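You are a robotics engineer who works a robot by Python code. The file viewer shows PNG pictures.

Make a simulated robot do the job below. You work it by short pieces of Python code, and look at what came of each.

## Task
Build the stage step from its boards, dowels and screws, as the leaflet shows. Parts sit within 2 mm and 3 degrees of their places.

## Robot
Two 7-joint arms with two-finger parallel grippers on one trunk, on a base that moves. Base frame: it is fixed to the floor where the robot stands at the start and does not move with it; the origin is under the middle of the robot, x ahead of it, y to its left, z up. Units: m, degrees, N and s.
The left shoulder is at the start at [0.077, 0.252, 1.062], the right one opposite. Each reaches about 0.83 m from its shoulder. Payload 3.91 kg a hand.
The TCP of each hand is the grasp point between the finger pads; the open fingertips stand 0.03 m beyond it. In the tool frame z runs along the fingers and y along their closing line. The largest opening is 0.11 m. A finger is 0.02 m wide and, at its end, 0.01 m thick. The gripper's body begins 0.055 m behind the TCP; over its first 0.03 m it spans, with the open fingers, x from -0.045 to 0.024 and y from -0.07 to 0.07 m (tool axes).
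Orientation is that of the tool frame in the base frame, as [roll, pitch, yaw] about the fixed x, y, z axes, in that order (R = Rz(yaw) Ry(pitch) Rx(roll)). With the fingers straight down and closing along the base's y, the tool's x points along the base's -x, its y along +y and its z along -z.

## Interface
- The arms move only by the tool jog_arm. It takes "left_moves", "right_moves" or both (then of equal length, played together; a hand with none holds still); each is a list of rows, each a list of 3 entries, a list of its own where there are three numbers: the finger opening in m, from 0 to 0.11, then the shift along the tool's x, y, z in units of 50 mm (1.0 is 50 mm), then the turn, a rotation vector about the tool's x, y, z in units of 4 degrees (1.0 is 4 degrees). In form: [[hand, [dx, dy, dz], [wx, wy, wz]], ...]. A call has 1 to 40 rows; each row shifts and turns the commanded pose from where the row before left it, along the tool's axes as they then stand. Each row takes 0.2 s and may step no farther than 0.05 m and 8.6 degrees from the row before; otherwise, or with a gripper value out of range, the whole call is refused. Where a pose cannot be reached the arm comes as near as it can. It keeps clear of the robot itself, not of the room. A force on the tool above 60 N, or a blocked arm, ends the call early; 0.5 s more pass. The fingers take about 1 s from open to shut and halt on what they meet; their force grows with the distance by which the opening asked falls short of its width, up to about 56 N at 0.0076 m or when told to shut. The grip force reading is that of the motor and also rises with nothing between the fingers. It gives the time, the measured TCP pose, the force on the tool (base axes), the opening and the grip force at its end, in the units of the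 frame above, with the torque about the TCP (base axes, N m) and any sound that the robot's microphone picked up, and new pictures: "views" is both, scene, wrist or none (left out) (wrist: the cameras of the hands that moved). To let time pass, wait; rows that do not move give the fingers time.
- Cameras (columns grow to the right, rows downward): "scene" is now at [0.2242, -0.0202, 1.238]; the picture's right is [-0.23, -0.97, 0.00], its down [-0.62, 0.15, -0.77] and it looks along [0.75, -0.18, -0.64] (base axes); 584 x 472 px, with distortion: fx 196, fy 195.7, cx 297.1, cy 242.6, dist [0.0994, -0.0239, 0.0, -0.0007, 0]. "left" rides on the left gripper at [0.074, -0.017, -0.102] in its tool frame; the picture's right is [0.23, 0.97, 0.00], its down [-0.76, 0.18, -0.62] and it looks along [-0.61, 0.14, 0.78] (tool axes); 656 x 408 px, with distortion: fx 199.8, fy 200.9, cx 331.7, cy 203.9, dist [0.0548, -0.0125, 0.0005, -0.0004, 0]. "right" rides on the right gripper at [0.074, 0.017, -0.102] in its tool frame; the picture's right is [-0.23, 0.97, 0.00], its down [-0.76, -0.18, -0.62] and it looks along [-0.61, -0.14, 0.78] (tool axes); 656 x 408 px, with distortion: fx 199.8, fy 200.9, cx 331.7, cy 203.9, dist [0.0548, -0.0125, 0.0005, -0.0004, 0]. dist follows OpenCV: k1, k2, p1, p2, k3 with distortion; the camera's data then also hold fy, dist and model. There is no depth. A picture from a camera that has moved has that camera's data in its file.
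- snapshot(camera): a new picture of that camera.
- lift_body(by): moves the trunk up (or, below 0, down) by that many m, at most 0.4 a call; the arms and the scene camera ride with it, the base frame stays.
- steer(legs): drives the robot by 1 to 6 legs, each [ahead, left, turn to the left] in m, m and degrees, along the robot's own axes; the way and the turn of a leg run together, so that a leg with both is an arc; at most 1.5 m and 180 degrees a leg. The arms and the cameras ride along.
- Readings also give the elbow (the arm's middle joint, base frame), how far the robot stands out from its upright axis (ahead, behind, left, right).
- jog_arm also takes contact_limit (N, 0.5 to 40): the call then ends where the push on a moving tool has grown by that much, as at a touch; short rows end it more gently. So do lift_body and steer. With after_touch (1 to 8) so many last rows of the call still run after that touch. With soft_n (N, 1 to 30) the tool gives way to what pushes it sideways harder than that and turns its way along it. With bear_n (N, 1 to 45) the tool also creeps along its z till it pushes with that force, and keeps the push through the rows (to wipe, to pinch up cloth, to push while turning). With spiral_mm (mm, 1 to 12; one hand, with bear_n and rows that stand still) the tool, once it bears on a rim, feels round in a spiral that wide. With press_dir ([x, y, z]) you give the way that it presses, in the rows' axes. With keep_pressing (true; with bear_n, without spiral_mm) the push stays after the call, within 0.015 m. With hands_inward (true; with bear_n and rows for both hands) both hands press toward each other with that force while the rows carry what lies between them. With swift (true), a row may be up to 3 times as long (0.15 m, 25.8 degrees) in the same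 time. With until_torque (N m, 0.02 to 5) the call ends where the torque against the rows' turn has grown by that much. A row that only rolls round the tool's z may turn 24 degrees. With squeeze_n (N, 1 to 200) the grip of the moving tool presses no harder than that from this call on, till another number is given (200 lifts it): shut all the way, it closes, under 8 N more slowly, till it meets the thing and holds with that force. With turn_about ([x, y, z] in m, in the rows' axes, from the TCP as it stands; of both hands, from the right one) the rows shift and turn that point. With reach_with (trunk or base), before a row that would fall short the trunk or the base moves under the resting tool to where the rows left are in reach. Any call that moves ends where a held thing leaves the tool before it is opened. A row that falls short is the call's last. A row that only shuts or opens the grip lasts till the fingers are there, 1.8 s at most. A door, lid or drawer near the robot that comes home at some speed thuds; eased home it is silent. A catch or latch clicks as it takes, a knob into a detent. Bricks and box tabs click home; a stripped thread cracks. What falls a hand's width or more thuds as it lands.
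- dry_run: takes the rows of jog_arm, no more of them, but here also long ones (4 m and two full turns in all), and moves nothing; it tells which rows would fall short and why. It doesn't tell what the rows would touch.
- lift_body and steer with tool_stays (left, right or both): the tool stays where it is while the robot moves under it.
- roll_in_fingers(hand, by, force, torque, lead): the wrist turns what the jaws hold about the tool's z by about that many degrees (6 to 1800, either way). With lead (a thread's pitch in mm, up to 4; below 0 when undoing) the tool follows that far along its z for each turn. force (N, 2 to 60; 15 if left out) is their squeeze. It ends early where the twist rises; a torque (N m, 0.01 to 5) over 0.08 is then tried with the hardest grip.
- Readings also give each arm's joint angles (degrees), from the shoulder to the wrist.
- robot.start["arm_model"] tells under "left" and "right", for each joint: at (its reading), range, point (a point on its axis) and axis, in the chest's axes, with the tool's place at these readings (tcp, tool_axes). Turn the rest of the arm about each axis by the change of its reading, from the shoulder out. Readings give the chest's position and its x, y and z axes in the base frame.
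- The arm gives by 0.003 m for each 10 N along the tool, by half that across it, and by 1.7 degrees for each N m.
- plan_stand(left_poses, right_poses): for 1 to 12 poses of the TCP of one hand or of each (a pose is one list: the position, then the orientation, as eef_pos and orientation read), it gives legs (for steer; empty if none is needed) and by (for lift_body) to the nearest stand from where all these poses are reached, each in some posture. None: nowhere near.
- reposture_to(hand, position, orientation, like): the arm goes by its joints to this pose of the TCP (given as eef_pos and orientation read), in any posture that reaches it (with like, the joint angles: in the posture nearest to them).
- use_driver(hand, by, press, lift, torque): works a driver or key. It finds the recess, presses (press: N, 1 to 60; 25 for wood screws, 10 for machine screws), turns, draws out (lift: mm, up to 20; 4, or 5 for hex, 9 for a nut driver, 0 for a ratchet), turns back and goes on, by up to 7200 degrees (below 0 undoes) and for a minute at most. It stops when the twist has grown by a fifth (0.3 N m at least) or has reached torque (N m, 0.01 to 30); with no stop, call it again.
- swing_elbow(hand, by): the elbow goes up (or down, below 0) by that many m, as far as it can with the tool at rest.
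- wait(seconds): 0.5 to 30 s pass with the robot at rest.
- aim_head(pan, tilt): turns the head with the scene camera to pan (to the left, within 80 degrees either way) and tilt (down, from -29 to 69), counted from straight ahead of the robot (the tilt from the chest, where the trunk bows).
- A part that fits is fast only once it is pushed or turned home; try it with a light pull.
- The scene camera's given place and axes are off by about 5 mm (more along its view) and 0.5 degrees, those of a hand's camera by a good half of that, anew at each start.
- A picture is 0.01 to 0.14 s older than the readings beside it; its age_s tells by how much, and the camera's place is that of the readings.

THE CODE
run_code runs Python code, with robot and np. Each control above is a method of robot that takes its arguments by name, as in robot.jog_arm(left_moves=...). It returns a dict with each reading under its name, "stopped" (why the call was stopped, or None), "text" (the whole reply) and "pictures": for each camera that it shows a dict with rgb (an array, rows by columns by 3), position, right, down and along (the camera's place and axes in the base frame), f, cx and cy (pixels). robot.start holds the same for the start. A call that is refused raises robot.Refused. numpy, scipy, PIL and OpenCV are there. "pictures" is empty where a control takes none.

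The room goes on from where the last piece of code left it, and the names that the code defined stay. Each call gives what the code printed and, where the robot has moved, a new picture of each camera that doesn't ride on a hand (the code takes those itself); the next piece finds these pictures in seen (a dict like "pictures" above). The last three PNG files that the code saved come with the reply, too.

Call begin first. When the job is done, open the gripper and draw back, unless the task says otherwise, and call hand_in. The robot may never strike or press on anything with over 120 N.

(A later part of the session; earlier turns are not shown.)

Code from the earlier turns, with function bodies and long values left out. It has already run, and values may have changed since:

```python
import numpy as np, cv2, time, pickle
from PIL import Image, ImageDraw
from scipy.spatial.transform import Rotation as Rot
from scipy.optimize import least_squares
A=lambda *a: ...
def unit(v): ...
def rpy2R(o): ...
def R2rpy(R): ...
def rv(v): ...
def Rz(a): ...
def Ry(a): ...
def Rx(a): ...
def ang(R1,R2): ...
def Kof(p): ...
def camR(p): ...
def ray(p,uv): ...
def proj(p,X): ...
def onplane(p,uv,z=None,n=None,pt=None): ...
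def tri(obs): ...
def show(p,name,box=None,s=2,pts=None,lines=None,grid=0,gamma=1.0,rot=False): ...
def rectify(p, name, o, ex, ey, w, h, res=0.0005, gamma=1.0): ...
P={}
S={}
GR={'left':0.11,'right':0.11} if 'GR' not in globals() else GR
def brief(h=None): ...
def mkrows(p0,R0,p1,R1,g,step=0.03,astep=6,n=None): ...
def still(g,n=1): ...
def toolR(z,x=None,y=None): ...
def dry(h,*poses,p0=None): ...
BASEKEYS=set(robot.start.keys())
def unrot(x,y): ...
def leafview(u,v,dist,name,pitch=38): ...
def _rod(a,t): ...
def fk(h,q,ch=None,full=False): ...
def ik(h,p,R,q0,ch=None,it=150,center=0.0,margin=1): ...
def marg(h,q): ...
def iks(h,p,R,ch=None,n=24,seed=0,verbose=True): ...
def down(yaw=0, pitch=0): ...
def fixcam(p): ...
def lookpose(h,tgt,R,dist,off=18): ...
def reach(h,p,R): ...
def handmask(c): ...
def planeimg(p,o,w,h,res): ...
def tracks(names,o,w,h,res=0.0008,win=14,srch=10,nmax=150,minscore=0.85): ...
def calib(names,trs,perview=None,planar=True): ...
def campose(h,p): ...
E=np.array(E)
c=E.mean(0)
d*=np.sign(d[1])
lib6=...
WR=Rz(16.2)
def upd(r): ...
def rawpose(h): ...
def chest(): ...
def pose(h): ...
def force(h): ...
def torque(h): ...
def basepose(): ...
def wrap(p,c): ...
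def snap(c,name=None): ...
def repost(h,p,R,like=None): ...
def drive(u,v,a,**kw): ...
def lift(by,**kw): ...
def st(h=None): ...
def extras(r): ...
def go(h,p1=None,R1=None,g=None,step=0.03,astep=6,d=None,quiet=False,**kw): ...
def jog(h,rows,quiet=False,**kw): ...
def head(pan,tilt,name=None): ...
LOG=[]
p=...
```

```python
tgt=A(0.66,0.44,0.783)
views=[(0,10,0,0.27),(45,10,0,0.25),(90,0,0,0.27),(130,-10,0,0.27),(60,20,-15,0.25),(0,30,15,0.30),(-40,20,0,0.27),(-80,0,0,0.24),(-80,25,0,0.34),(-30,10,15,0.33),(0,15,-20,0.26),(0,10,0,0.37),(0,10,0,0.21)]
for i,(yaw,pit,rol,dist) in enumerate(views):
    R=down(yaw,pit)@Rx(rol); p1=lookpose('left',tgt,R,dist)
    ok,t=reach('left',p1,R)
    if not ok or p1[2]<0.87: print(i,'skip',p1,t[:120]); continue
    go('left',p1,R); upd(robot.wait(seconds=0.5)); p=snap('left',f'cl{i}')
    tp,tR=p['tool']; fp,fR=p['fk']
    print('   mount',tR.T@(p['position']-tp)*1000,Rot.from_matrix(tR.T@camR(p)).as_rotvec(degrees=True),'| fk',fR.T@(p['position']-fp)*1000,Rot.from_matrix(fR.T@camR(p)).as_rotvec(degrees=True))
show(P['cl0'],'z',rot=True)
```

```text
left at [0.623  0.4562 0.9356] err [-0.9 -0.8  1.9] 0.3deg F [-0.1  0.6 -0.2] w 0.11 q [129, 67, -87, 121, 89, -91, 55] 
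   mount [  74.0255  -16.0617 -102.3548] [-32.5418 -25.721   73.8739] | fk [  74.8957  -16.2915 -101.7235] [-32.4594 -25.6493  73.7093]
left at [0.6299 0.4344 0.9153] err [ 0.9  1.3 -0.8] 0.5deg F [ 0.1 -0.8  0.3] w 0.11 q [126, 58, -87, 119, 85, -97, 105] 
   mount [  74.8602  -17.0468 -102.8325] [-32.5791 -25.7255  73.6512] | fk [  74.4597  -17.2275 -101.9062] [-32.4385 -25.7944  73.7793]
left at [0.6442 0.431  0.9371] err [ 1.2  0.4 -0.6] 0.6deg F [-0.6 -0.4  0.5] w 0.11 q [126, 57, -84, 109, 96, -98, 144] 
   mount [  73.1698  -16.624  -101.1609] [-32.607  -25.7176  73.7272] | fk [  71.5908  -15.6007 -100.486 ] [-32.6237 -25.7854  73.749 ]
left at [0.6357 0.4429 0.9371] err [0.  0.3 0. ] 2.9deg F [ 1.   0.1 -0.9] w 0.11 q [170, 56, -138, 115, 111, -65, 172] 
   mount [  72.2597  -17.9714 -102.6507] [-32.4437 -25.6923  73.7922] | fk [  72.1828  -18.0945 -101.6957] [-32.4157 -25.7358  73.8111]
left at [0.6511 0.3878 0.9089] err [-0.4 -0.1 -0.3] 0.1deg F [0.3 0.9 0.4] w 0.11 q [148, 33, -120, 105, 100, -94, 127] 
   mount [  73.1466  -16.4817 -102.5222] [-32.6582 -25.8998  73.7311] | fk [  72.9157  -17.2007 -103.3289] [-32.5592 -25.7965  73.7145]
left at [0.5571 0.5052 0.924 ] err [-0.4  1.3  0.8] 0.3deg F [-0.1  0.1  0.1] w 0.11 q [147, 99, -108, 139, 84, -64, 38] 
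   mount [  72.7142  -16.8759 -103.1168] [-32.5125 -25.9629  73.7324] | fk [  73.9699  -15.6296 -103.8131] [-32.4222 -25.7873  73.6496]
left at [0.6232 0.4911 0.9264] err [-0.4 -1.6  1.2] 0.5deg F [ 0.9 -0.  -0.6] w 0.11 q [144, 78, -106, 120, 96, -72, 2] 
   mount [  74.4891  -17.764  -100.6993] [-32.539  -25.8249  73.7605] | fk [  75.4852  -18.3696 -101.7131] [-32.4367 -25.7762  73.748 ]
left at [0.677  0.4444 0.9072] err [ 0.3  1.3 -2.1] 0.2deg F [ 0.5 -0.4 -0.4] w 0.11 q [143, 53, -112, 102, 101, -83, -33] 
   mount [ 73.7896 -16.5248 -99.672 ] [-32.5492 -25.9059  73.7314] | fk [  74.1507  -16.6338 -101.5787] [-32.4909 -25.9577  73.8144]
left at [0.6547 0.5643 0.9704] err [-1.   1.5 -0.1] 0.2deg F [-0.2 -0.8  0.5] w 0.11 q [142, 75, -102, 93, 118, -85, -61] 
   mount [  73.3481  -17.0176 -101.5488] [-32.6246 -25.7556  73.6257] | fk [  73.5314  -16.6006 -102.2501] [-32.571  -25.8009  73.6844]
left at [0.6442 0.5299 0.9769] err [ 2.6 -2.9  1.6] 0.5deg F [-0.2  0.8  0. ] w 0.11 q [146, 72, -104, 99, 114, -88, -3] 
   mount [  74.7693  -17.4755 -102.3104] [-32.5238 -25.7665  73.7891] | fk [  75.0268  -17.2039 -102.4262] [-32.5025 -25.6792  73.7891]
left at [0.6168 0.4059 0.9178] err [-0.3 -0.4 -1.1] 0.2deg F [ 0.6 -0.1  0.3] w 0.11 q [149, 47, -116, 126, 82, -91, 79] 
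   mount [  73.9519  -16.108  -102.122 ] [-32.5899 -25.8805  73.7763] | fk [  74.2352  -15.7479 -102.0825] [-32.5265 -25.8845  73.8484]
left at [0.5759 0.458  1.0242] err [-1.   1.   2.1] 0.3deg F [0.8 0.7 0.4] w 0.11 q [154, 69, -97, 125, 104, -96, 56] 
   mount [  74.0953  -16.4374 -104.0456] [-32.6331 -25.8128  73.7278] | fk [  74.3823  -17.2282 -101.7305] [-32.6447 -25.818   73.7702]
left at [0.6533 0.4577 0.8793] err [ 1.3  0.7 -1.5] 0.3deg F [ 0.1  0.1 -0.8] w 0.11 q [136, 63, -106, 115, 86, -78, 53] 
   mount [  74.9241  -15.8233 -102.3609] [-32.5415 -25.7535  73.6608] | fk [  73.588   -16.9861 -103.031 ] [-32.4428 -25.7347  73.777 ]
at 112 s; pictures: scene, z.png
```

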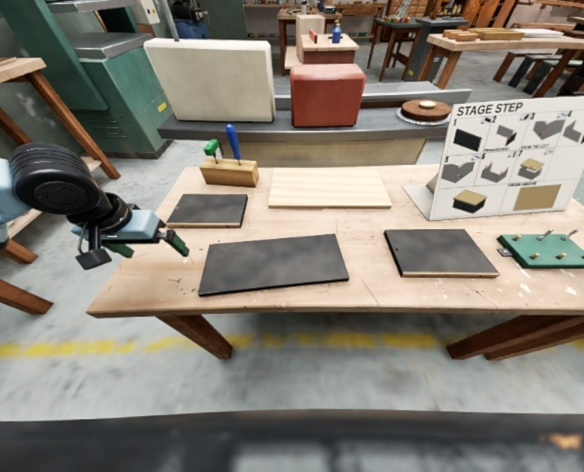

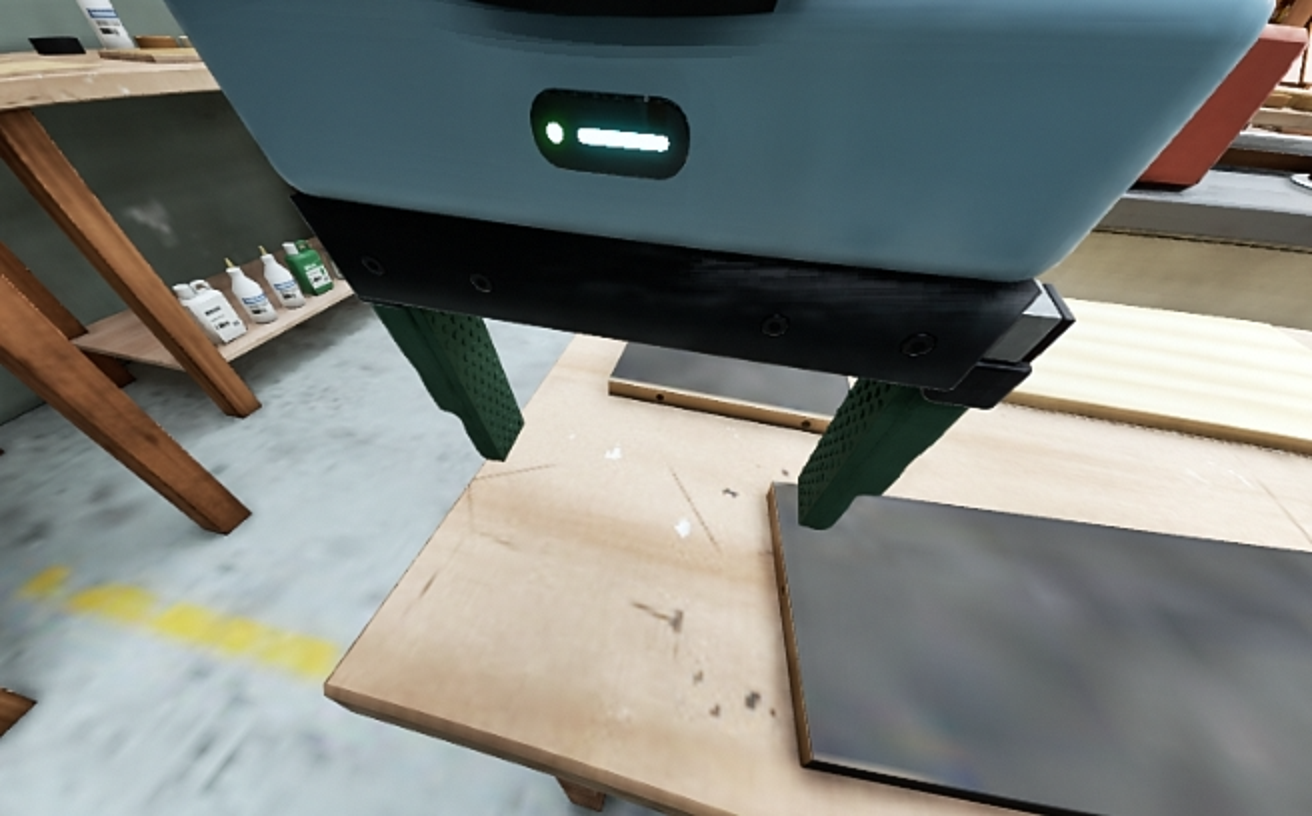

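```python
MT={'left':A(0.074,-0.017,-0.102),'right':A(0.074,0.017,-0.102)}
namesL=[k for k in P if k.startswith('cl')]; namesR=[k for k in P if k.startswith('cr')]
MRR={}
for h,nm in (('left',namesL),('right',namesR)):
    MRR[h]=Rot.from_matrix([P[n]['tool'][1].T@P[n]['raw'][1] for n in nm]).mean().as_matrix(); print(MRR[h].T)
def fused(p):
    h=p['cam']; t,R=p['raw']; tp,tR=p['tool']
    Rt=Rot.from_matrix([tR,R@MRR[h].T]).mean().as_matrix()
    return 0.5*(tp+t-Rt@MT[h]),Rt
def calib2(names,trs,h,fing=None,sp=0.0005,sr=0.06):
    n=len(names); J=np.array([j for X,tr in trs for j,uv in tr]); UV=np.array([uv for X,tr in trs for j,uv in tr]); I=np.array([i for i,(X,tr) in enumerate(trs) for _ in tr])
    p0=P[names[0]]
    nrm=cv2.undistortPointsIter(UV.reshape(-1,1,2),Kof(p0),np.array(p0['dist'],float),None,None,(3,100,1e-10)).reshape(-1,2); D=np.c_[nrm,np.ones(len(nrm))]
    F=[fused(P[k]) for k in names]; T=np.array([f[0] for f in F]); RR=np.array([f[1] for f in F])
    def res(x,full=False):
        mt=MT[h]+x[:3]; mR=Rot.from_rotvec(x[3:6]).as_matrix()@MRR[h]
        e=x[7:].reshape(n,6); Rt=Rot.from_rotvec(e[:,3:]).as_matrix()@RR; t=T+e[:,:3]+Rt@mt; R=Rt@mR
        d=np.einsum('nij,nj->ni',R[J],D); X=t[J]+d*((x[6]-t[J][:,2])/d[:,2])[:,None]
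        M=np.array([np.bincount(I,X[:,k])/np.bincount(I) for k in range(2)]).T
        r=(X[:,:2]-M[I])*1000*(0.27/np.linalg.norm(X-t[J],axis=1))[:,None]
        if full: return r
        r=r.ravel()/0.2; r=np.sign(r)*np.sqrt(4*np.log1p(r*r/4))
        r=np.r_[r,(e[:,:3]/sp).ravel(),(e[:,3:]/np.radians(sr)).ravel(),x[:3]/0.002,x[3:6]/np.radians(0.3)]
        if fing is not None: r=np.r_[r,fing(mt,mR)]
        return r
    x0=np.zeros(7+6*n); x0[6]=0.783
    s=least_squares(res,x0,x_scale=0.001); sd=np.sqrt(np.diag(np.linalg.inv(s.jac.T@s.jac)))
    r=res(s.x,True); print(h,'mount mm',s.x[:3]*1000,'+-',sd[:3]*1000,'deg',np.degrees(s.x[3:6]),'+-',np.degrees(sd[3:6]),'z',s.x[6],'+-',sd[6],'median res mm',np.median(np.linalg.norm(r,axis=1)),len(r))
    e=s.x[7:].reshape(n,6); print(' per view rms',e[:,:3].std(0)*1000,np.degrees(e[:,3:].std(0)))
    return s.x
def ontableL(X): return 0.56<X[0]<0.785 and 0.395<X[1]<0.565
trsL=[t for t in tracks(namesL,(0.83,0.61,0.783),0.28,0.32,res=0.0007,minscore=0.8) if ontableL(t[0])]; print(len(trsL))
xL=calib2(namesL,trsL,'left')
def ontableR(X): return 0.565<X[0]<0.80 and -0.74<X[1]<-0.25 and not (0.63<X[0] and -0.62<X[1]<-0.37) and not (X[0]>0.61 and X[1]>-0.36)
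trsR=[t for t in tracks(namesR,(0.85,-0.2,0.783),0.6,0.34,res=0.0007,minscore=0.8) if ontableR(t[0])]; print(len(trsR))
xR=calib2(namesR,trsR,'right')
a=show(P['cl0'],'z',(225,130,295,200),s=9,grid=10,gamma=0.6); b=show(P['cl0'],'z',(375,160,445,230),s=9,grid=10,gamma=0.6)
Image.fromarray(np.hstack([np.array(a),np.array(b)])).save('z.png')
```

```text
[[ 0.2277  0.9737 -0.0004]
 [-0.7611  0.1777 -0.6238]
 [-0.6074  0.1423  0.7815]]
[[-0.2274  0.9738 -0.    ]
 [-0.7617 -0.1779 -0.623 ]
 [-0.6067 -0.1417  0.7822]]
92
left mount mm [ 2.284   0.5138 -1.3039] +- [0.3598 0.3096 0.9889] deg [ 0.027  -0.2095  0.2351] +- [0.0343 0.0263 0.088 ] z 0.7791155787170901 +- 0.0006063777144342284 median res mm 0.13638215203347775 875
 per view rms [0.456  0.4402 0.3694] [0.026  0.02   0.0512]
73
right mount mm [ 3.4745  1.6834 -1.5399] +- [0.5611 0.3913 1.5675] deg [-0.1823 -0.3057  0.1947] +- [0.0525 0.0489 0.1218] z 0.7807683300527525 +- 0.0007084349664428459 median res mm 0.10246417890646319 495
 per view rms [0.321  0.3153 0.6062] [0.0341 0.0214 0.0579]
at 112 s; pictures: z.png
```

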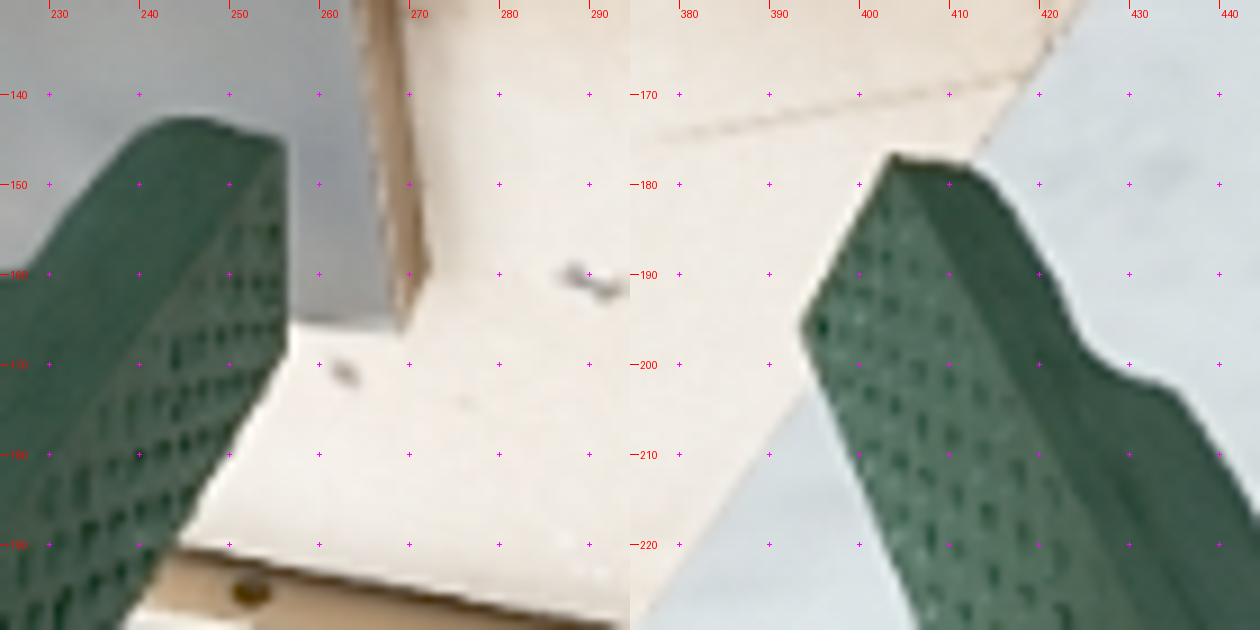

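```python
def toolcam(h,x,p0):
    q=dict(p0); q['position']=MT[h]+x[:3]; R=Rot.from_rotvec(x[3:6]).as_matrix()@MRR[h]; q['right'],q['down'],q['along']=R.T; return q
q=toolcam('left',xL,P['cl0'])
FL=[((256.2,145.2),-1,1),((256.4,168.5),-1,-1),((403.5,176.8),1,1),((393.4,196),1,-1)]
for uv,s,sx in FL: print(onplane(q,uv,n=A(0,1,0),pt=A(0,s*0.055,0))*1000)
a=show(P['cr0'],'z',(225,160,295,230),s=9,grid=10,gamma=0.6); b=show(P['cr0'],'z',(385,130,455,200),s=9,grid=10,gamma=0.6)
Image.fromarray(np.hstack([np.array(a),np.array(b)])).save('z.png')
```

```text
[  9.7933 -55.      31.1153]
[ -8.5235 -55.      30.8551]
[10.1225 55.     29.8174]
[-8.4621 55.     29.7276]
at 112 s; pictures: z.png
```

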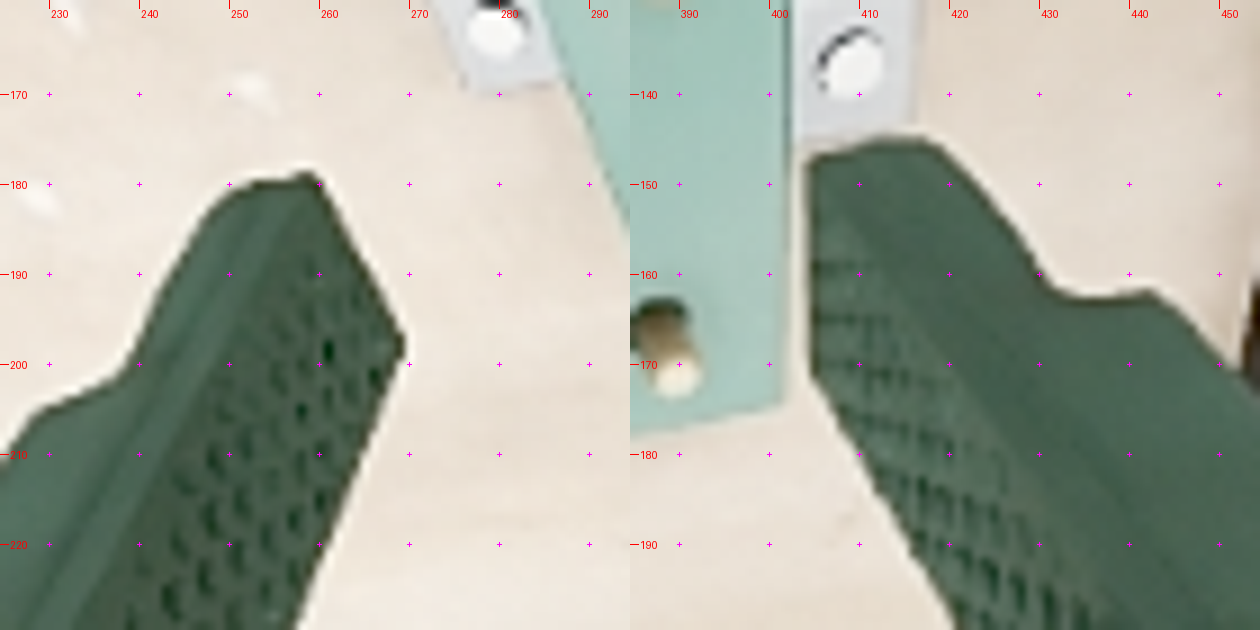

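```python
FR=[((259.3,178.5),-1,1),((269.6,197.8),-1,-1),((404.2,147.2),1,1),((404.4,170.8),1,-1)]
q=toolcam('right',xR,P['cr0'])
for uv,s,sx in FR: print(onplane(q,uv,n=A(0,1,0),pt=A(0,s*0.05485,0))*1000)
def mkfing(F,p0,hw):
    def f(mt,mR):
        q=dict(p0); q['position']=mt; q['right'],q['down'],q['along']=mR.T
        X=np.array([onplane(q,uv,n=A(0,1,0),pt=A(0,s*hw,0)) for uv,s,sx in F])
        return np.r_[(X[:2,0].mean())/0.0005,(X[2:,0].mean())/0.0005,(X[:2,2].mean()-X[2:,2].mean())/0.0006,(X[:,2].mean()-0.030)/0.0008]
    return f
xL=calib2(namesL,trsL,'left',mkfing(FL,P['cl0'],0.055)); xR=calib2(namesR,trsR,'right',mkfing(FR,P['cr0'],0.05485))
MOUNT={h:(MT[h]+x[:3],Rot.from_rotvec(x[3:6]).as_matrix()@MRR[h]) for h,x in (('left',xL),('right',xR))}
def fixcam(p):
    c=p['cam']
    if c!='scene' and 'tool' in p:
        tp,tR=fused(p); p['tp']=tp; p['tR']=tR; setcam(p)
def setcam(p):
    mt,mR=MOUNT[p['cam']]; p['position']=p['tp']+p['tR']@mt; p['right'],p['down'],p['along']=(p['tR']@mR).T
def intool(p):
    q=dict(p); q['position']=MOUNT[p['cam']][0]; q['right'],q['down'],q['along']=MOUNT[p['cam']][1].T; return q
for p in P.values(): fixcam(p)
for F,n,hw in ((FL,'cl0',0.055),(FR,'cr0',0.05485)):
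    for uv,s,sx in F: print(onplane(intool(P[n]),uv,n=A(0,1,0),pt=A(0,s*hw,0))*1000)
pickle.dump((MOUNT,MRR),open('mount.pkl','wb'))
ZT=0.780
```

```text
[  9.5622 -54.85    31.4798]
[ -9.4789 -54.85    31.1739]
[10.3135 54.85   29.3748]
[-8.412  54.85   29.1561]
left mount mm [ 1.9342  0.3165 -1.2315] +- [0.2542 0.2176 0.6146] deg [ 0.0175 -0.2036  0.2093] +- [0.0332 0.0261 0.0839] z 0.7794971827128894 +- 0.0004986824157990093 median res mm 0.13634859353955742 875
 per view rms [0.4852 0.4343 0.3916] [0.0259 0.0206 0.0511]
right mount mm [ 3.3278  1.2142 -1.8144] +- [0.3024 0.2661 0.6752] deg [-0.2188 -0.2941  0.144 ] +- [0.0476 0.0478 0.115 ] z 0.7811435831249862 +- 0.0006302402505213679 median res mm 0.10280499254023437 495
 per view rms [0.3473 0.3422 0.6399] [0.0339 0.0213 0.0559]
[  9.6907 -55.      30.6938]
[ -8.5752 -55.      30.4651]
[ 9.6842 55.     30.1555]
[-8.9283 55.     30.0518]
[  9.6767 -54.85    30.6706]
[ -9.3003 -54.85    30.4003]
[ 9.6244 54.85   30.2814]
[-9.2296 54.85   30.0039]
at 112 s; pictures: none, as the robot has not moved
```

```python
go('left',(0.64,0.42,1.0),down(0,15))
drive(0.33,0.2,0)
st()
def view(h,tgt,R,dist,name,off=18,s=2,zmin=0.86):
    p1=lookpose(h,tgt,R,dist,off); ok,t=reach(h,p1,R)
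    if not ok or p1[2]<zmin: print(name,'skip',p1,t[:200]); return None
    go(h,p1,R); upd(robot.wait(seconds=0.5)); p=snap(h,name)
    if s: show(p,name,rot=True,s=s)
    return p
view('left',(0.86,0.43,0.79),down(0,15),0.27,'B1')
view('left',(1.03,0.40,0.87),down(0,45),0.27,'K1')
```

```text
left at [0.638  0.4199 1.0013] err [-2.  -0.1  1.3] 0.5deg F [ 0.2 -0.  -0.3] w 0.11 q [148, 60, -99, 119, 95, -88, 60] 
drive None [ 0.3254  0.1997 -0.3   ] {}
left p [0.8085 0.4743 1.0018] x [-0.965 -0.008 -0.261] z [ 0.261  0.001 -0.965] F [-0.  -0.3 -0.2] T [ 0.   -0.01 -0.02] w 0.11 gf 0.1 q [148, 60, -99, 119, 95, -88, 60] elb [0.58 0.72 1.15]
right p [ 0.5663 -0.268   1.0205] x [-0.96   0.109 -0.257] z [ 0.256 -0.027 -0.966] F [-0.1  0.7  0. ] T [ 0.03 -0.   -0.02] w 0.1097 gf 0.1 q [96, 134, -46, 140, 116, -78, 20] elb [ 0.21 -0.31  1.18]
left at [0.8098 0.449  0.9359] err [-1.   2.  -1.2] 0.0deg F [-0.3 -0.7 -0.6] w 0.11 q [140, 57, -101, 122, 86, -82, 66] 
left at [0.9158 0.4164 0.974 ] err [ 1.9 -0.6  1.2] 0.1deg F [-0.4 -0.1  0.5] w 0.11 q [139, 50, -102, 118, 56, -70, 76]
at 119 s; pictures: scene, B1.png, K1.png
```

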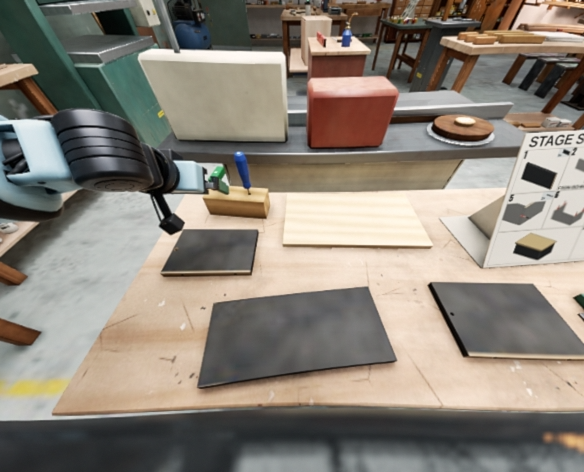

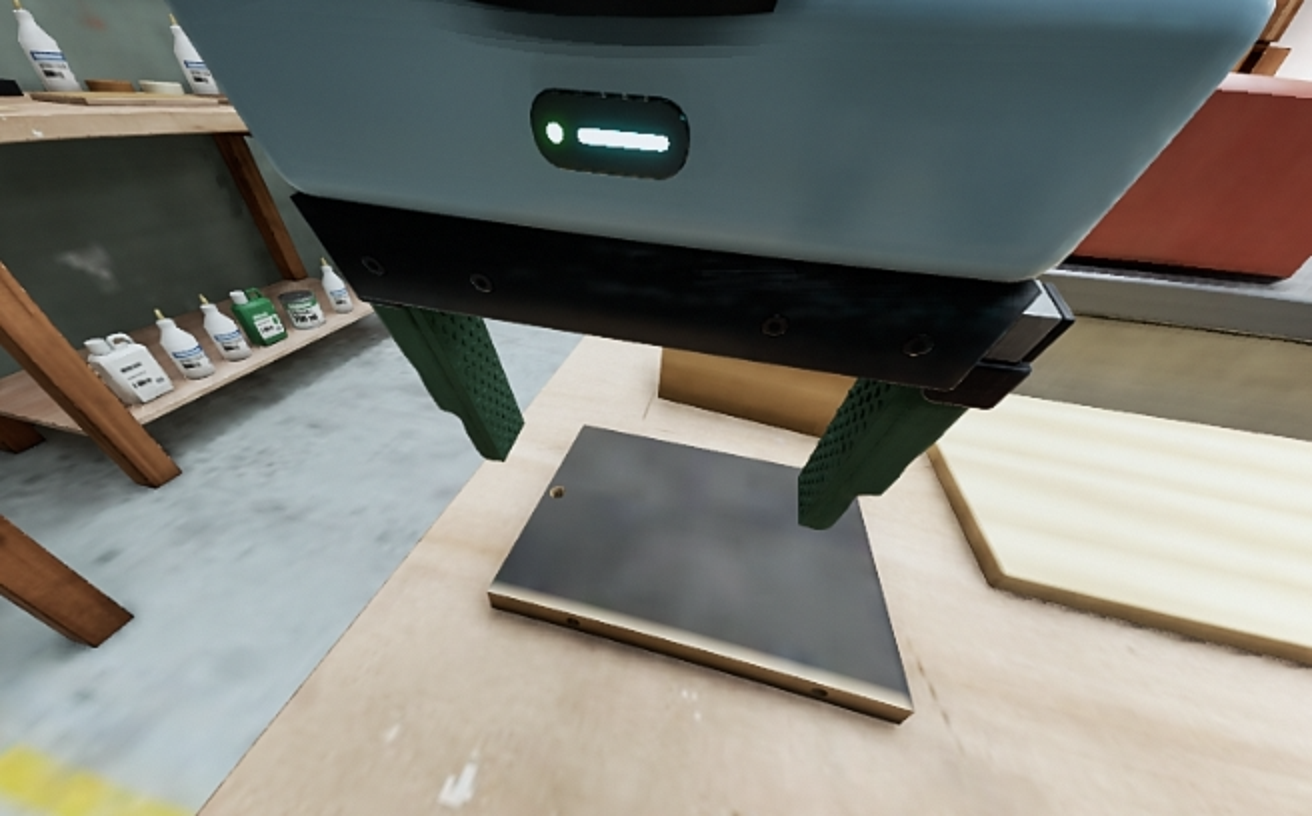

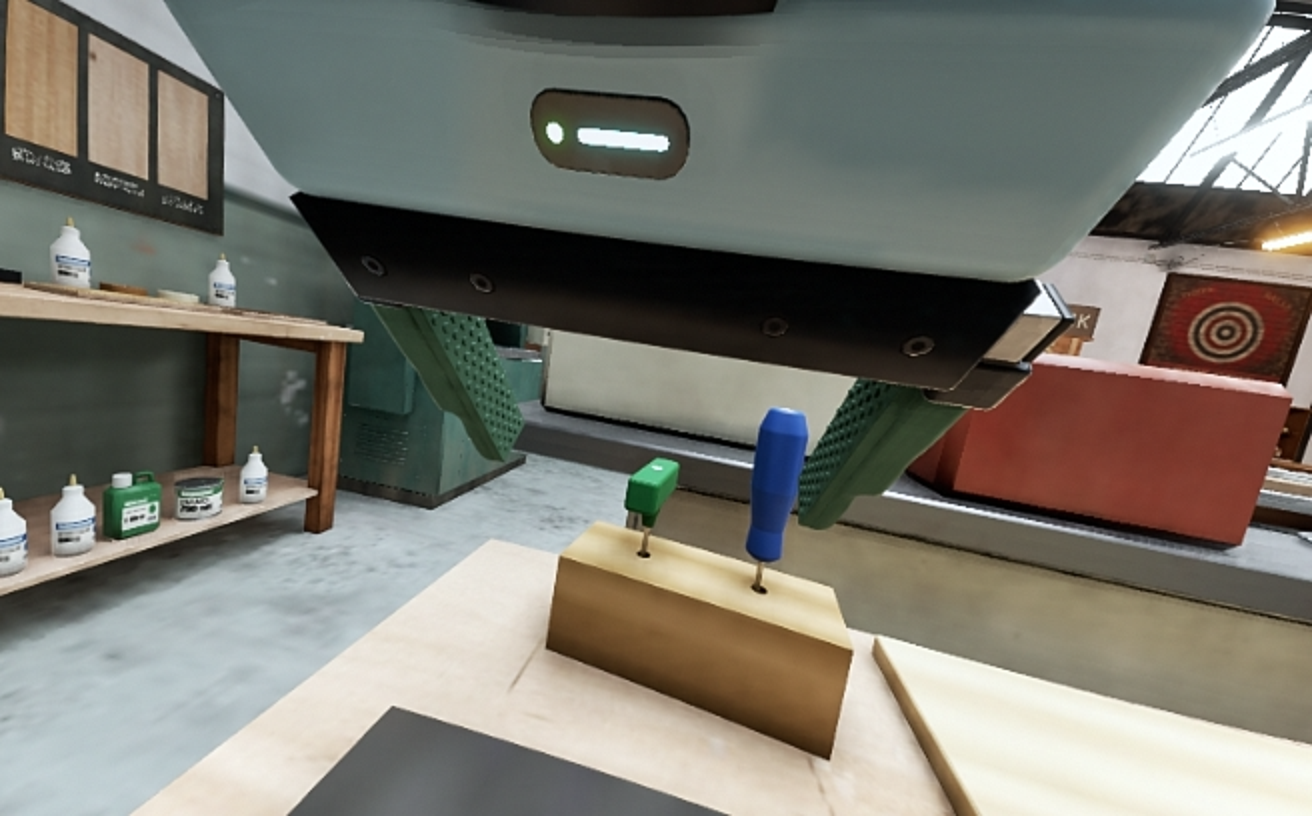

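```python
go('left',(0.93,0.42,1.06),down(0,25))
view('left',(1.05,0.40,0.93),down(0,12),0.22,'K2',off=15,zmin=1.0,s=0)
view('left',(1.05,0.42,0.89),down(-55,35),0.25,'K3',off=15,zmin=0.95,s=0)
ims=[]
for n in ['K1','K2','K3']:
    if n not in P: continue
    u,v=proj(P[n],(1.05,0.40,0.90)); ims.append(np.array(show(P[n],'z',(u-65,v-65,u+65,v+65),s=4,rot=True)))
show(P['K3'],'K3',rot=True)
Image.fromarray(np.hstack(ims)).save('z.png')
```

```text
left at [0.9278 0.4186 1.0583] err [-2.2 -1.4 -1.7] 0.3deg F [-0.8 -0.1 -0.5] w 0.11 q [147, 42, -96, 95, 89, -84, 54] 
left at [1.0428 0.4207 1.0416] err [-0.9  3.7 -0. ] 0.2deg F [ 0.2 -0.7 -0.2] w 0.11 q [139, 16, -96, 39, 97, -91, 23] 
left at [1.0249 0.4863 1.0104] err [ 2.5 -2.8  0.8] 0.2deg F [ 0.8  0.  -0.9] w 0.11 q [128, 42, -82, 62, 108, -74, -36]
at 125 s; pictures: scene, K3.png, z.png
```

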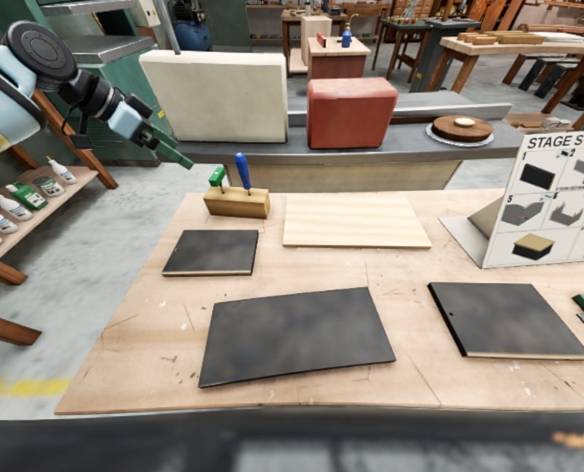

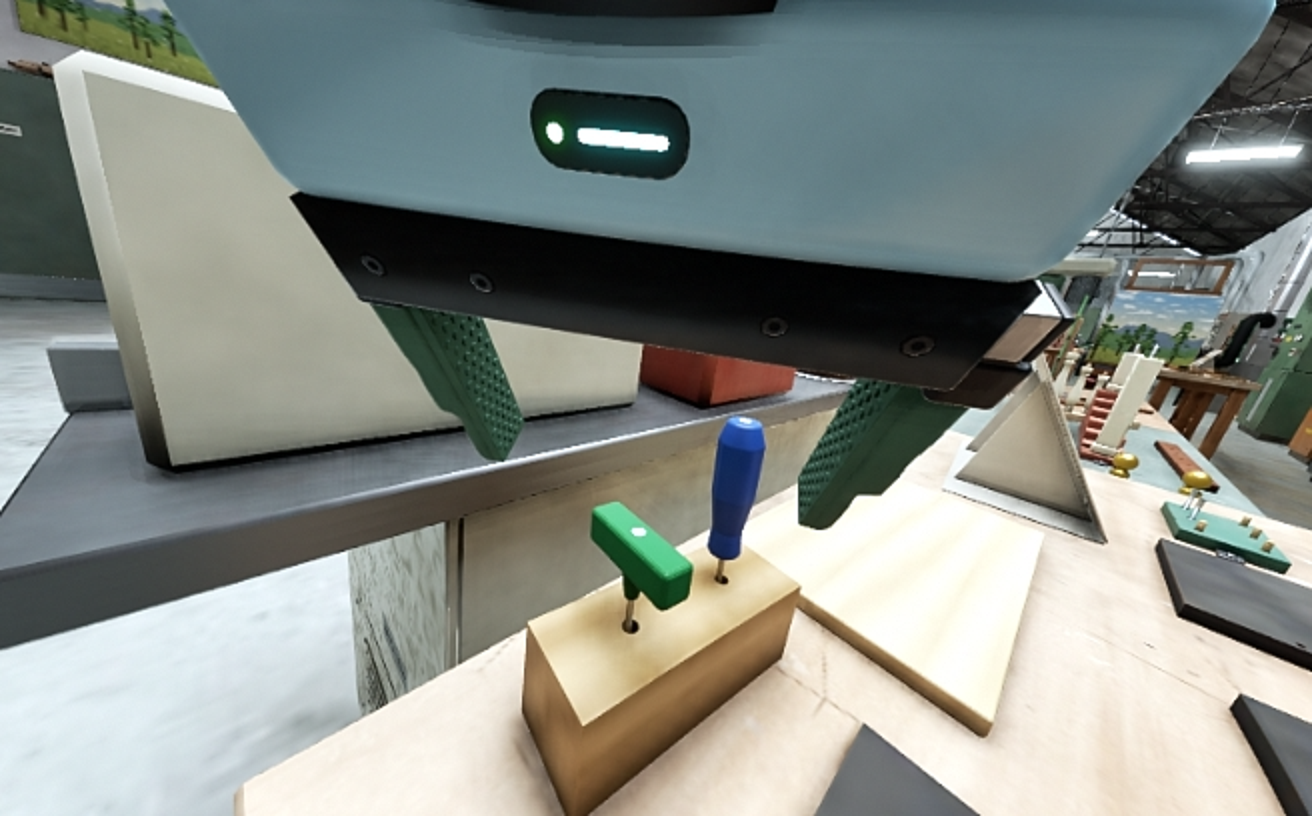

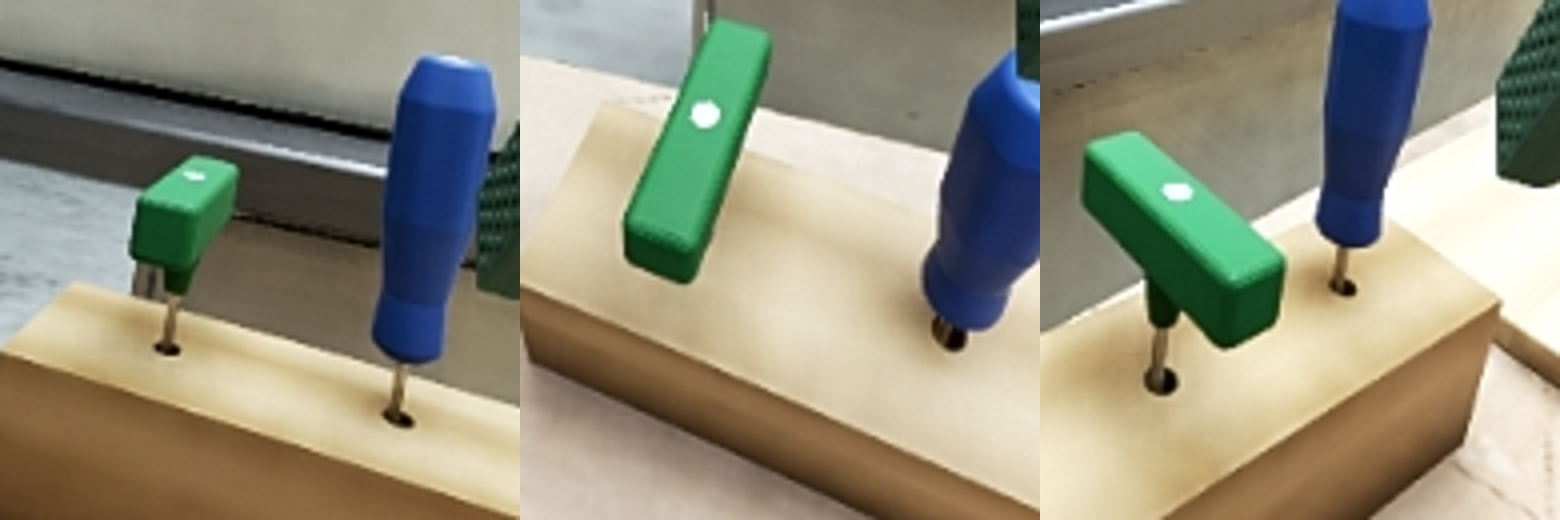

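```python
view('left',(1.04,0.345,0.975),down(-10,15),0.19,'K4',off=20,zmin=1.03,s=0)
p=P['K4']; show(p,'K4',rot=True)
u,v=proj(p,(1.04,0.345,0.975)); a=show(p,'z',(u-35,v-35,u+35,v+35),s=9,rot=True)
best=min(namesR,key=lambda n:np.linalg.norm(P[n]['position']-WR@A(0.56,-0.692,0.835)))
u,v=proj(P['t2'],WR@A(0.56,-0.692,0.835)); b=show(P['t2'],'z',(u-15,v-15,u+15,v+15),s=21,rot=True)
Image.fromarray(np.hstack([np.array(a),np.array(b)])).save('z.png')
print(tri([(P['K1'],unrot(657,467)),(P['K3'],unrot(639,532))]))
print(tri([(P['K1'],unrot(643,553)),(P['K3'],unrot(630,626))]))
print(tri([(P['K1'],unrot(787,410)),(P['K3'],unrot(744,421))]))
print(tri([(P['K1'],unrot(759,589)),(P['K3'],unrot(721,579))]))
print(tri([(P['K1'],unrot(559,555)),(P['K3'],unrot(584,724))]))
print(tri([(P['K1'],unrot(852,650)),(P['K3'],unrot(800,587))]))
```

```text
left at [1.0317 0.3659 1.0513] err [-0.3  2.2  0. ] 0.6deg F [ 0.9 -0.1 -0.6] w 0.11 q [140, 15, -95, 47, 97, -88, 22] 
(array([1.0751, 0.4264, 0.9164]), [[-0.0, 0.1], [0.0, -0.1]])
(array([1.0723, 0.4258, 0.8517]), [[-0.2, 0.2], [0.1, -0.4]])
(array([1.0688, 0.3462, 0.9743]), [[-0.1, 0.2], [0.1, -0.2]])
(array([1.0634, 0.3422, 0.8508]), [[-0.2, 0.3], [0.1, -0.4]])
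(array([1.0441, 0.48  , 0.8512]), [[-0.6, 0.4], [0.3, -1.3]])
(array([1.0235, 0.2956, 0.8499]), [[-0.0, 0.0], [0.0, -0.0]])
at 127 s; pictures: scene, K4.png, z.png
```

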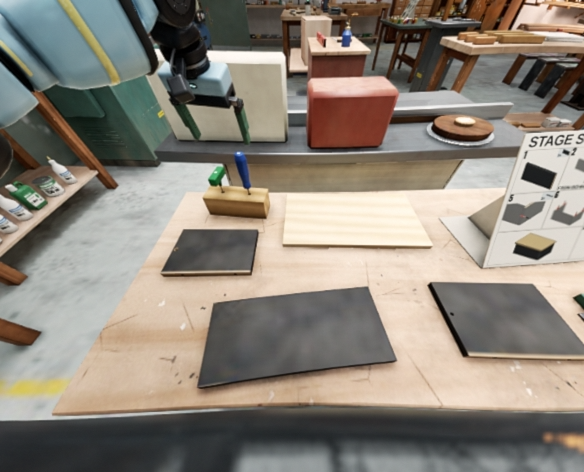

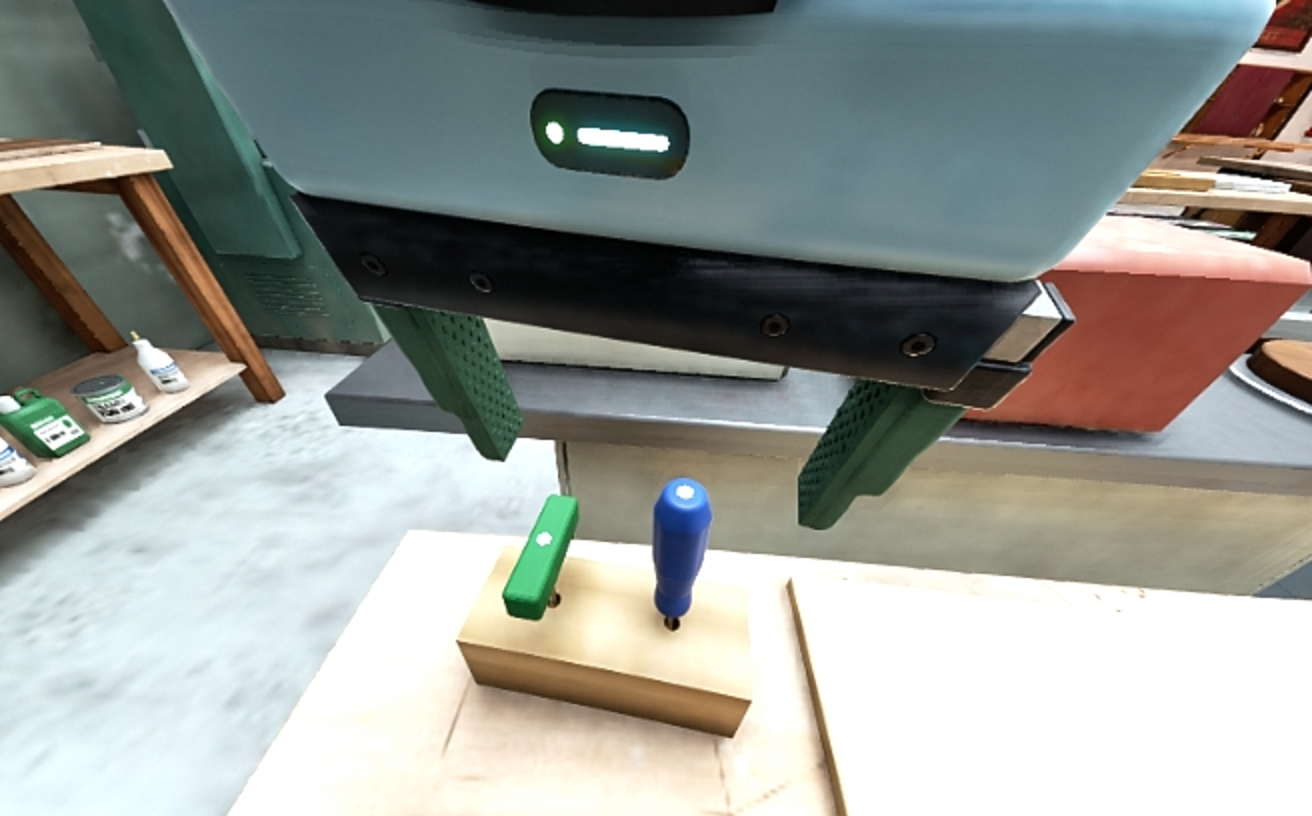

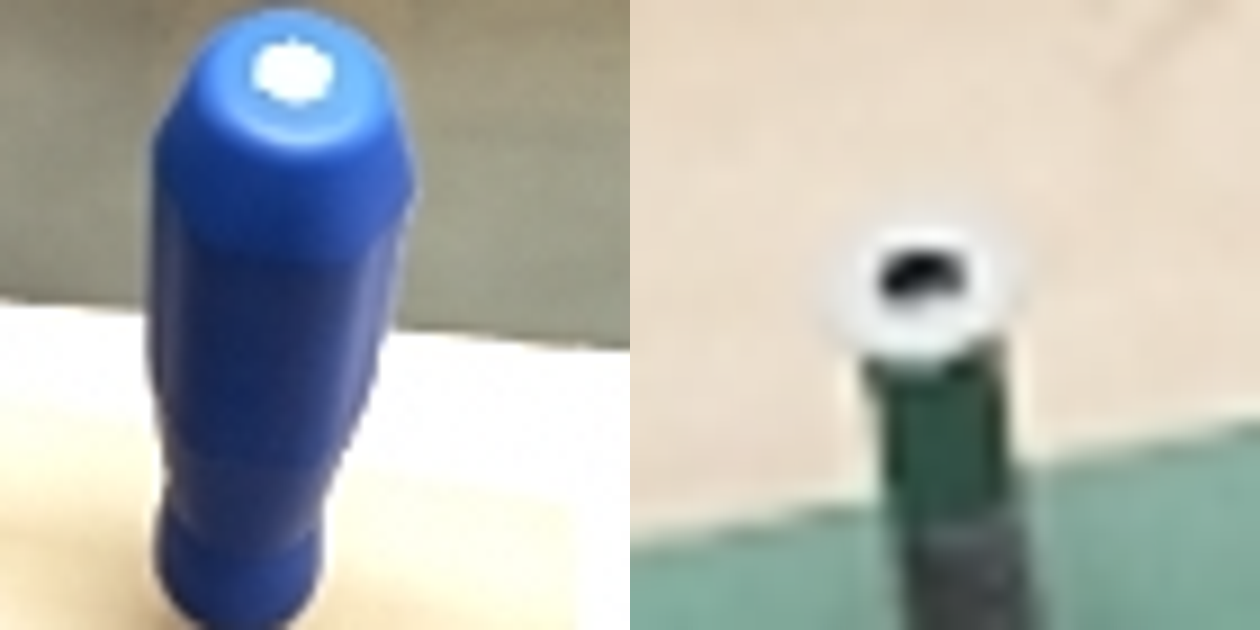

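```python
lib7=r'''
from scipy.ndimage import map_coordinates
class Box:
    def __init__(s,c,R,dim): s.c=A(c); s.R=np.array(R,float); s.dim=A(dim)
    def pt(s,*l): return s.c+s.R@A(*l)
    def loc(s,X): return (A(X)-s.c)@s.R
    def copy(s): return Box(s.c,s.R,s.dim)
    def moved(s,t,R): return Box(R@s.c+t,R@s.R,s.dim)
    def edges(s):
        out=[]
        for a in range(3):
            b,c=(a+1)%3,(a+2)%3
            for sb in(-1,1):
                for sc in(-1,1):
                    p=np.zeros(3); p[b]=sb; p[c]=sc; q=p.copy(); p[a]=-1; q[a]=1
                    out.append((p,q,(b,sb),(c,sc)))
        return out
    def facing(s,cam,f):
        l=s.loc(cam); a,sg=f; return (sg*l[a]-s.dim[a]/2)/np.linalg.norm(l)
    def lines(s,p=None):
        return [(s.pt(a*s.dim/2),s.pt(b*s.dim/2)) for a,b,f,g in s.edges() if p is None or max(s.facing(p['position'],f),s.facing(p['position'],g))>0]
    def hits(s,cam,X,grow=0.0):
        o=s.loc(cam); d=s.loc(X)-o; d[np.abs(d)<1e-12]=1e-12; h=s.dim/2+grow
        t1=(-h-o)/d; t2=(h-o)/d; tn=np.minimum(t1,t2).max(1); tf=np.maximum(t1,t2).min(1)
        return (tn<tf)&(tn<0.995)&(tf>0)
    def __repr__(s): return 'Box(c=%s x=%s y=%s z=%s dim=%s)'%(np.round(s.c*1000,1),np.round(s.R[:,0],4),np.round(s.R[:,1],4),np.round(s.R[:,2],4),np.round(s.dim*1000,1))
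def handboxes(h,tp,tR,w):
    out=[Box(tp+tR@A(-0.0105,0,-0.095),tR,(0.075,0.15,0.082))]
    for s in(-1,1):
        out.append(Box(tp+tR@A(0,s*(w/2+0.005),0.012),tR,(0.022,0.011,0.038)))
        out.append(Box(tp+tR@A(0,s*(w/2+0.009),-0.03),tR,(0.027,0.02,0.065)))
    return out
def occluders(p):
    out=[]
    if 'S' in p:
        for h in('left','right'):
            if h==p['cam'] and 'tp' in p: tp,tR=p['tp'],p['tR']
            else: tp,tR=WR@A(p['S'][h+'_eef_pos']),WR@rpy2R(p['S'][h+'_orientation'])
            if p.get('frame')=='tool': continue
            out+=handboxes(h,tp,tR,p['S'][h+'_gripper_width'])
    elif 'tp' in p: out+=handboxes(p['cam'],p['tp'],p['tR'],0.11)
    return out+p.get('occ',[])
def edgeobs(p,box,r,others=(),seg=7,ming=6,skip=None):
    obs=[]; img=p['rgb'].astype(float); H,W=img.shape[:2]; cam=p['position']; occ=occluders(p)+list(others)
    for ei,(a,b,f,g) in enumerate(box.edges()):
        fa,fb=box.facing(cam,f),box.facing(cam,g)
        if max(fa,fb)<=0.0: continue
        if skip and skip(a,b,f,g): continue
        ts=np.linspace(0,1,200); L=a+(b-a)*ts[:,None]; X=box.c+(L*box.dim/2)@box.R.T; uv=proj(p,X)
        ok=(uv[:,0]>r+4)&(uv[:,0]<W-r-5)&(uv[:,1]>r+4)&(uv[:,1]<H-r-5)
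        for o in occ: ok&=~o.hits(cam,X,0.001)
        if ok.sum()<3: continue
        dl=np.r_[0,np.linalg.norm(np.diff(uv,axis=0),axis=1)]; dl[dl>50]=0; s=np.cumsum(dl)
        for s0 in np.arange(seg/2+1.5,s[-1]-seg/2-1.5,seg):
            i=int(np.clip(np.searchsorted(s,s0),1,198)); i0,i1=np.searchsorted(s,[s0-seg/2,s0+seg/2])
            if not ok[max(i0-1,0):i1+1].all(): continue
            t=unit(uv[i+1]-uv[i-1]); n=A(-t[1],t[0])
            # skip where a parallel visible edge lies too near
            near=False; rr=r
            for (ax,sg),fv in((f,fa),(g,fb)):
                if fv>0:
                    oth=g if (ax,sg)==f else f
                    L2=L[i].copy(); L2[oth[0]]*=-1; dd=abs((proj(p,box.pt(L2*box.dim/2))-uv[i])@n)
                    if dd<2.5: near=True
                    rr=min(rr,max(dd/2,1.25))
            if near: continue
            k=np.arange(-rr-0.75,rr+0.751,0.25); m=np.arange(-seg/2+.5,seg/2,1.)
            Q=uv[i]+k[:,None,None]*n+m[None,:,None]*t
            pr=np.stack([map_coordinates(img[...,c],[Q[...,1],Q[...,0]],order=1).mean(1) for c in range(3)],1)
            gr=np.linalg.norm(pr[6:]-pr[:-6],axis=1)/1.5; kk=k[3:-3]; j=gr.argmax()
            if j==0 or j==len(gr)-1 or gr[j]<ming: continue
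            w=np.clip(gr-0.6*gr[j],0,None); w[np.abs(kk-kk[j])>1.3]=0; off=(w*kk).sum()/w.sum()
            obs.append((L[i],uv[i]+off*n,n,ei,min(1,gr[j]/25)))
    return obs
def fitbox(box,pics,free='xyzabc',dims='',others=(),rs=(6,3,2,1.5),pv=0.0,prior=None,verbose=True,skip=None,ming=6):
    # free: x y z shifts and a b c turns in the frame of the pictures; dims: '012'; pv: scatter of each picture's place
    box=box.copy(); idx=['xyzabc'.index(c) for c in free]; di=[int(c) for c in dims]; pics=[dict(p) for p in pics]; b0=box.copy()
    pos0=[p['position'].copy() for p in pics]; x=np.zeros(len(idx)+len(di)+(3*len(pics) if pv else 0))
    def mk(x):
        v=np.zeros(6); v[idx]=x[:len(idx)]; d=b0.dim.copy(); d[di]+=x[len(idx):len(idx)+len(di)]
        b=Box(b0.c+v[:3],Rot.from_rotvec(v[3:]).as_matrix()@b0.R,d)
        if prior=='table': b.c[2]=ZT+np.abs(b.R[2])@b.dim/2
        if pv:
            for p,q,e in zip(pics,pos0,x[len(idx)+len(di):].reshape(-1,3)): p['position']=q+e
        return b
    for r in rs:
        box=mk(x); O=[edgeobs(p,box,r,others,skip=skip,ming=ming) for p in pics]
        D=[tuple(np.array([o[k] for o in ob]) for k in(0,1,2,4)) if ob else None for ob in O]
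        def res(x,raw=False):
            b=mk(x); out=[]
            for p,d in zip(pics,D):
                if d is None: continue
                L,uv,n,w=d; e=((proj(p,b.c+(L*b.dim/2)@b.R.T)-uv)*n).sum(1)
                if not raw:
                    c=max(r/4,0.35); e=np.sign(e)*np.sqrt(c*c*np.log1p((e/c)**2))*w/0.5
                out.append(e)
            if not raw:
                if pv: out.append(x[len(idx)+len(di):]/pv)
                out.append(x[:len(idx)+len(di)]/0.05)
            return np.concatenate(out)
        s=least_squares(res,x,x_scale=0.001); x=s.x
    box=mk(x); e=res(x,True); sd=np.sqrt(np.diag(np.linalg.inv(s.jac.T@s.jac)))
    if verbose: print(box,'n',[len(o) for o in O],'med px %.2f'%np.median(np.abs(e)),'sd',np.round(sd[:len(idx)+len(di)]*1000,2), ('pv',np.round(x[len(idx)+len(di):].reshape(-1,3)*1000,1).tolist()) if pv else '')
    box.pics=pics
    return box
def overlay(p,boxes,name,s=2,box=None,pts=None,gamma=1.0,rot=None):
    ls=[l for b in boxes for l in b.lines(p)]
    return show(p,name,box,s=s,lines=ls,pts=pts,rot=(p['cam']!='scene') if rot is None else rot,gamma=gamma)
'''
open('lib7.py','w').write(lib7); exec(lib7)
go('left',(0.92,0.42,1.05),down(0,20))
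view('left',(0.87,0.46,0.79),down(-70,15),0.26,'B2',s=0)
view('left',(0.84,0.41,0.79),down(0,30),0.28,'B3',s=0,off=12)
view('left',(0.87,0.40,0.79),down(50,10),0.27,'B4',s=0)
view('left',(0.66,0.33,0.79),down(-70,25),0.26,'F1',s=0)
Bx=Box((0.877,0.42,0.788),np.eye(3),(0.145,0.218,0.016))
Bx=fitbox(Bx,[P[n] for n in['B1','B2','B3','B4'] if n in P],free='xyzc',dims='012',rs=(10,6,3,2,1.5),pv=0.0005)
overlay(Bx.pics[1],[Bx],'B2'); overlay(Bx.pics[2],[Bx],'B3'); show(P['F1'],'F1',rot=True)
```

```text
left at [0.9212 0.4191 1.0507] err [ 1.2 -0.9  0.7] 0.5deg F [0.6 0.2 0.3] w 0.11 q [147, 41, -97, 94, 93, -85, 53] 
left at [0.8702 0.5075 0.9276] err [-0.8  0.6 -1.1] 0.4deg F [ 0.1  0.  -0.5] w 0.11 q [130, 60, -94, 98, 103, -80, -32] 
left at [0.7664 0.4254 0.9458] err [-1.4 -1.6 -1. ] 0.4deg F [0.2 0.2 0.1] w 0.11 q [138, 60, -95, 141, 71, -85, 82] 
left at [0.835  0.3832 0.941 ] err [ 1.3 -0.1  0.2] 0.3deg F [-0.5 -0.3  0.6] w 0.11 q [136, 38, -94, 107, 93, -96, 118] 
F1 skip [0.653  0.3989 0.919 ] left hand would fall short: row 8, 9, 10, 11 (row 8: joint 4 at its end (1 is at the shoulder); short by 0.004 m and 2.0 degrees; the last pose is in reach with the trunk moved by -0.15 m; with reach_
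Box(c=[883.2 421.4 788.2] x=[ 1.    -0.009  0.   ] y=[0.009 1.    0.   ] z=[0. 0. 1.] dim=[151.3 218.8  17.3]) n [83, 86, 96, 29] med px 0.06 sd [0.4  0.29 0.55 0.77 0.38 0.52 0.18] ('pv', [[2.9, -0.3, 0.5], [-1.3, 0.3, -0.3], [-1.5, -0.1, -0.4], [-0.1, 0.2, 0.1]])
Traceback (most recent call last):
  File "code32", line 119, in <module>
    overlay(Bx.pics[1],[Bx],'B2'); overlay(Bx.pics[2],[Bx],'B3'); show(P['F1'],'F1',rot=True)
                                                                       ~^^^^^^
KeyError: 'F1'
at 138 s; pictures: scene, B2.png, B3.png
```

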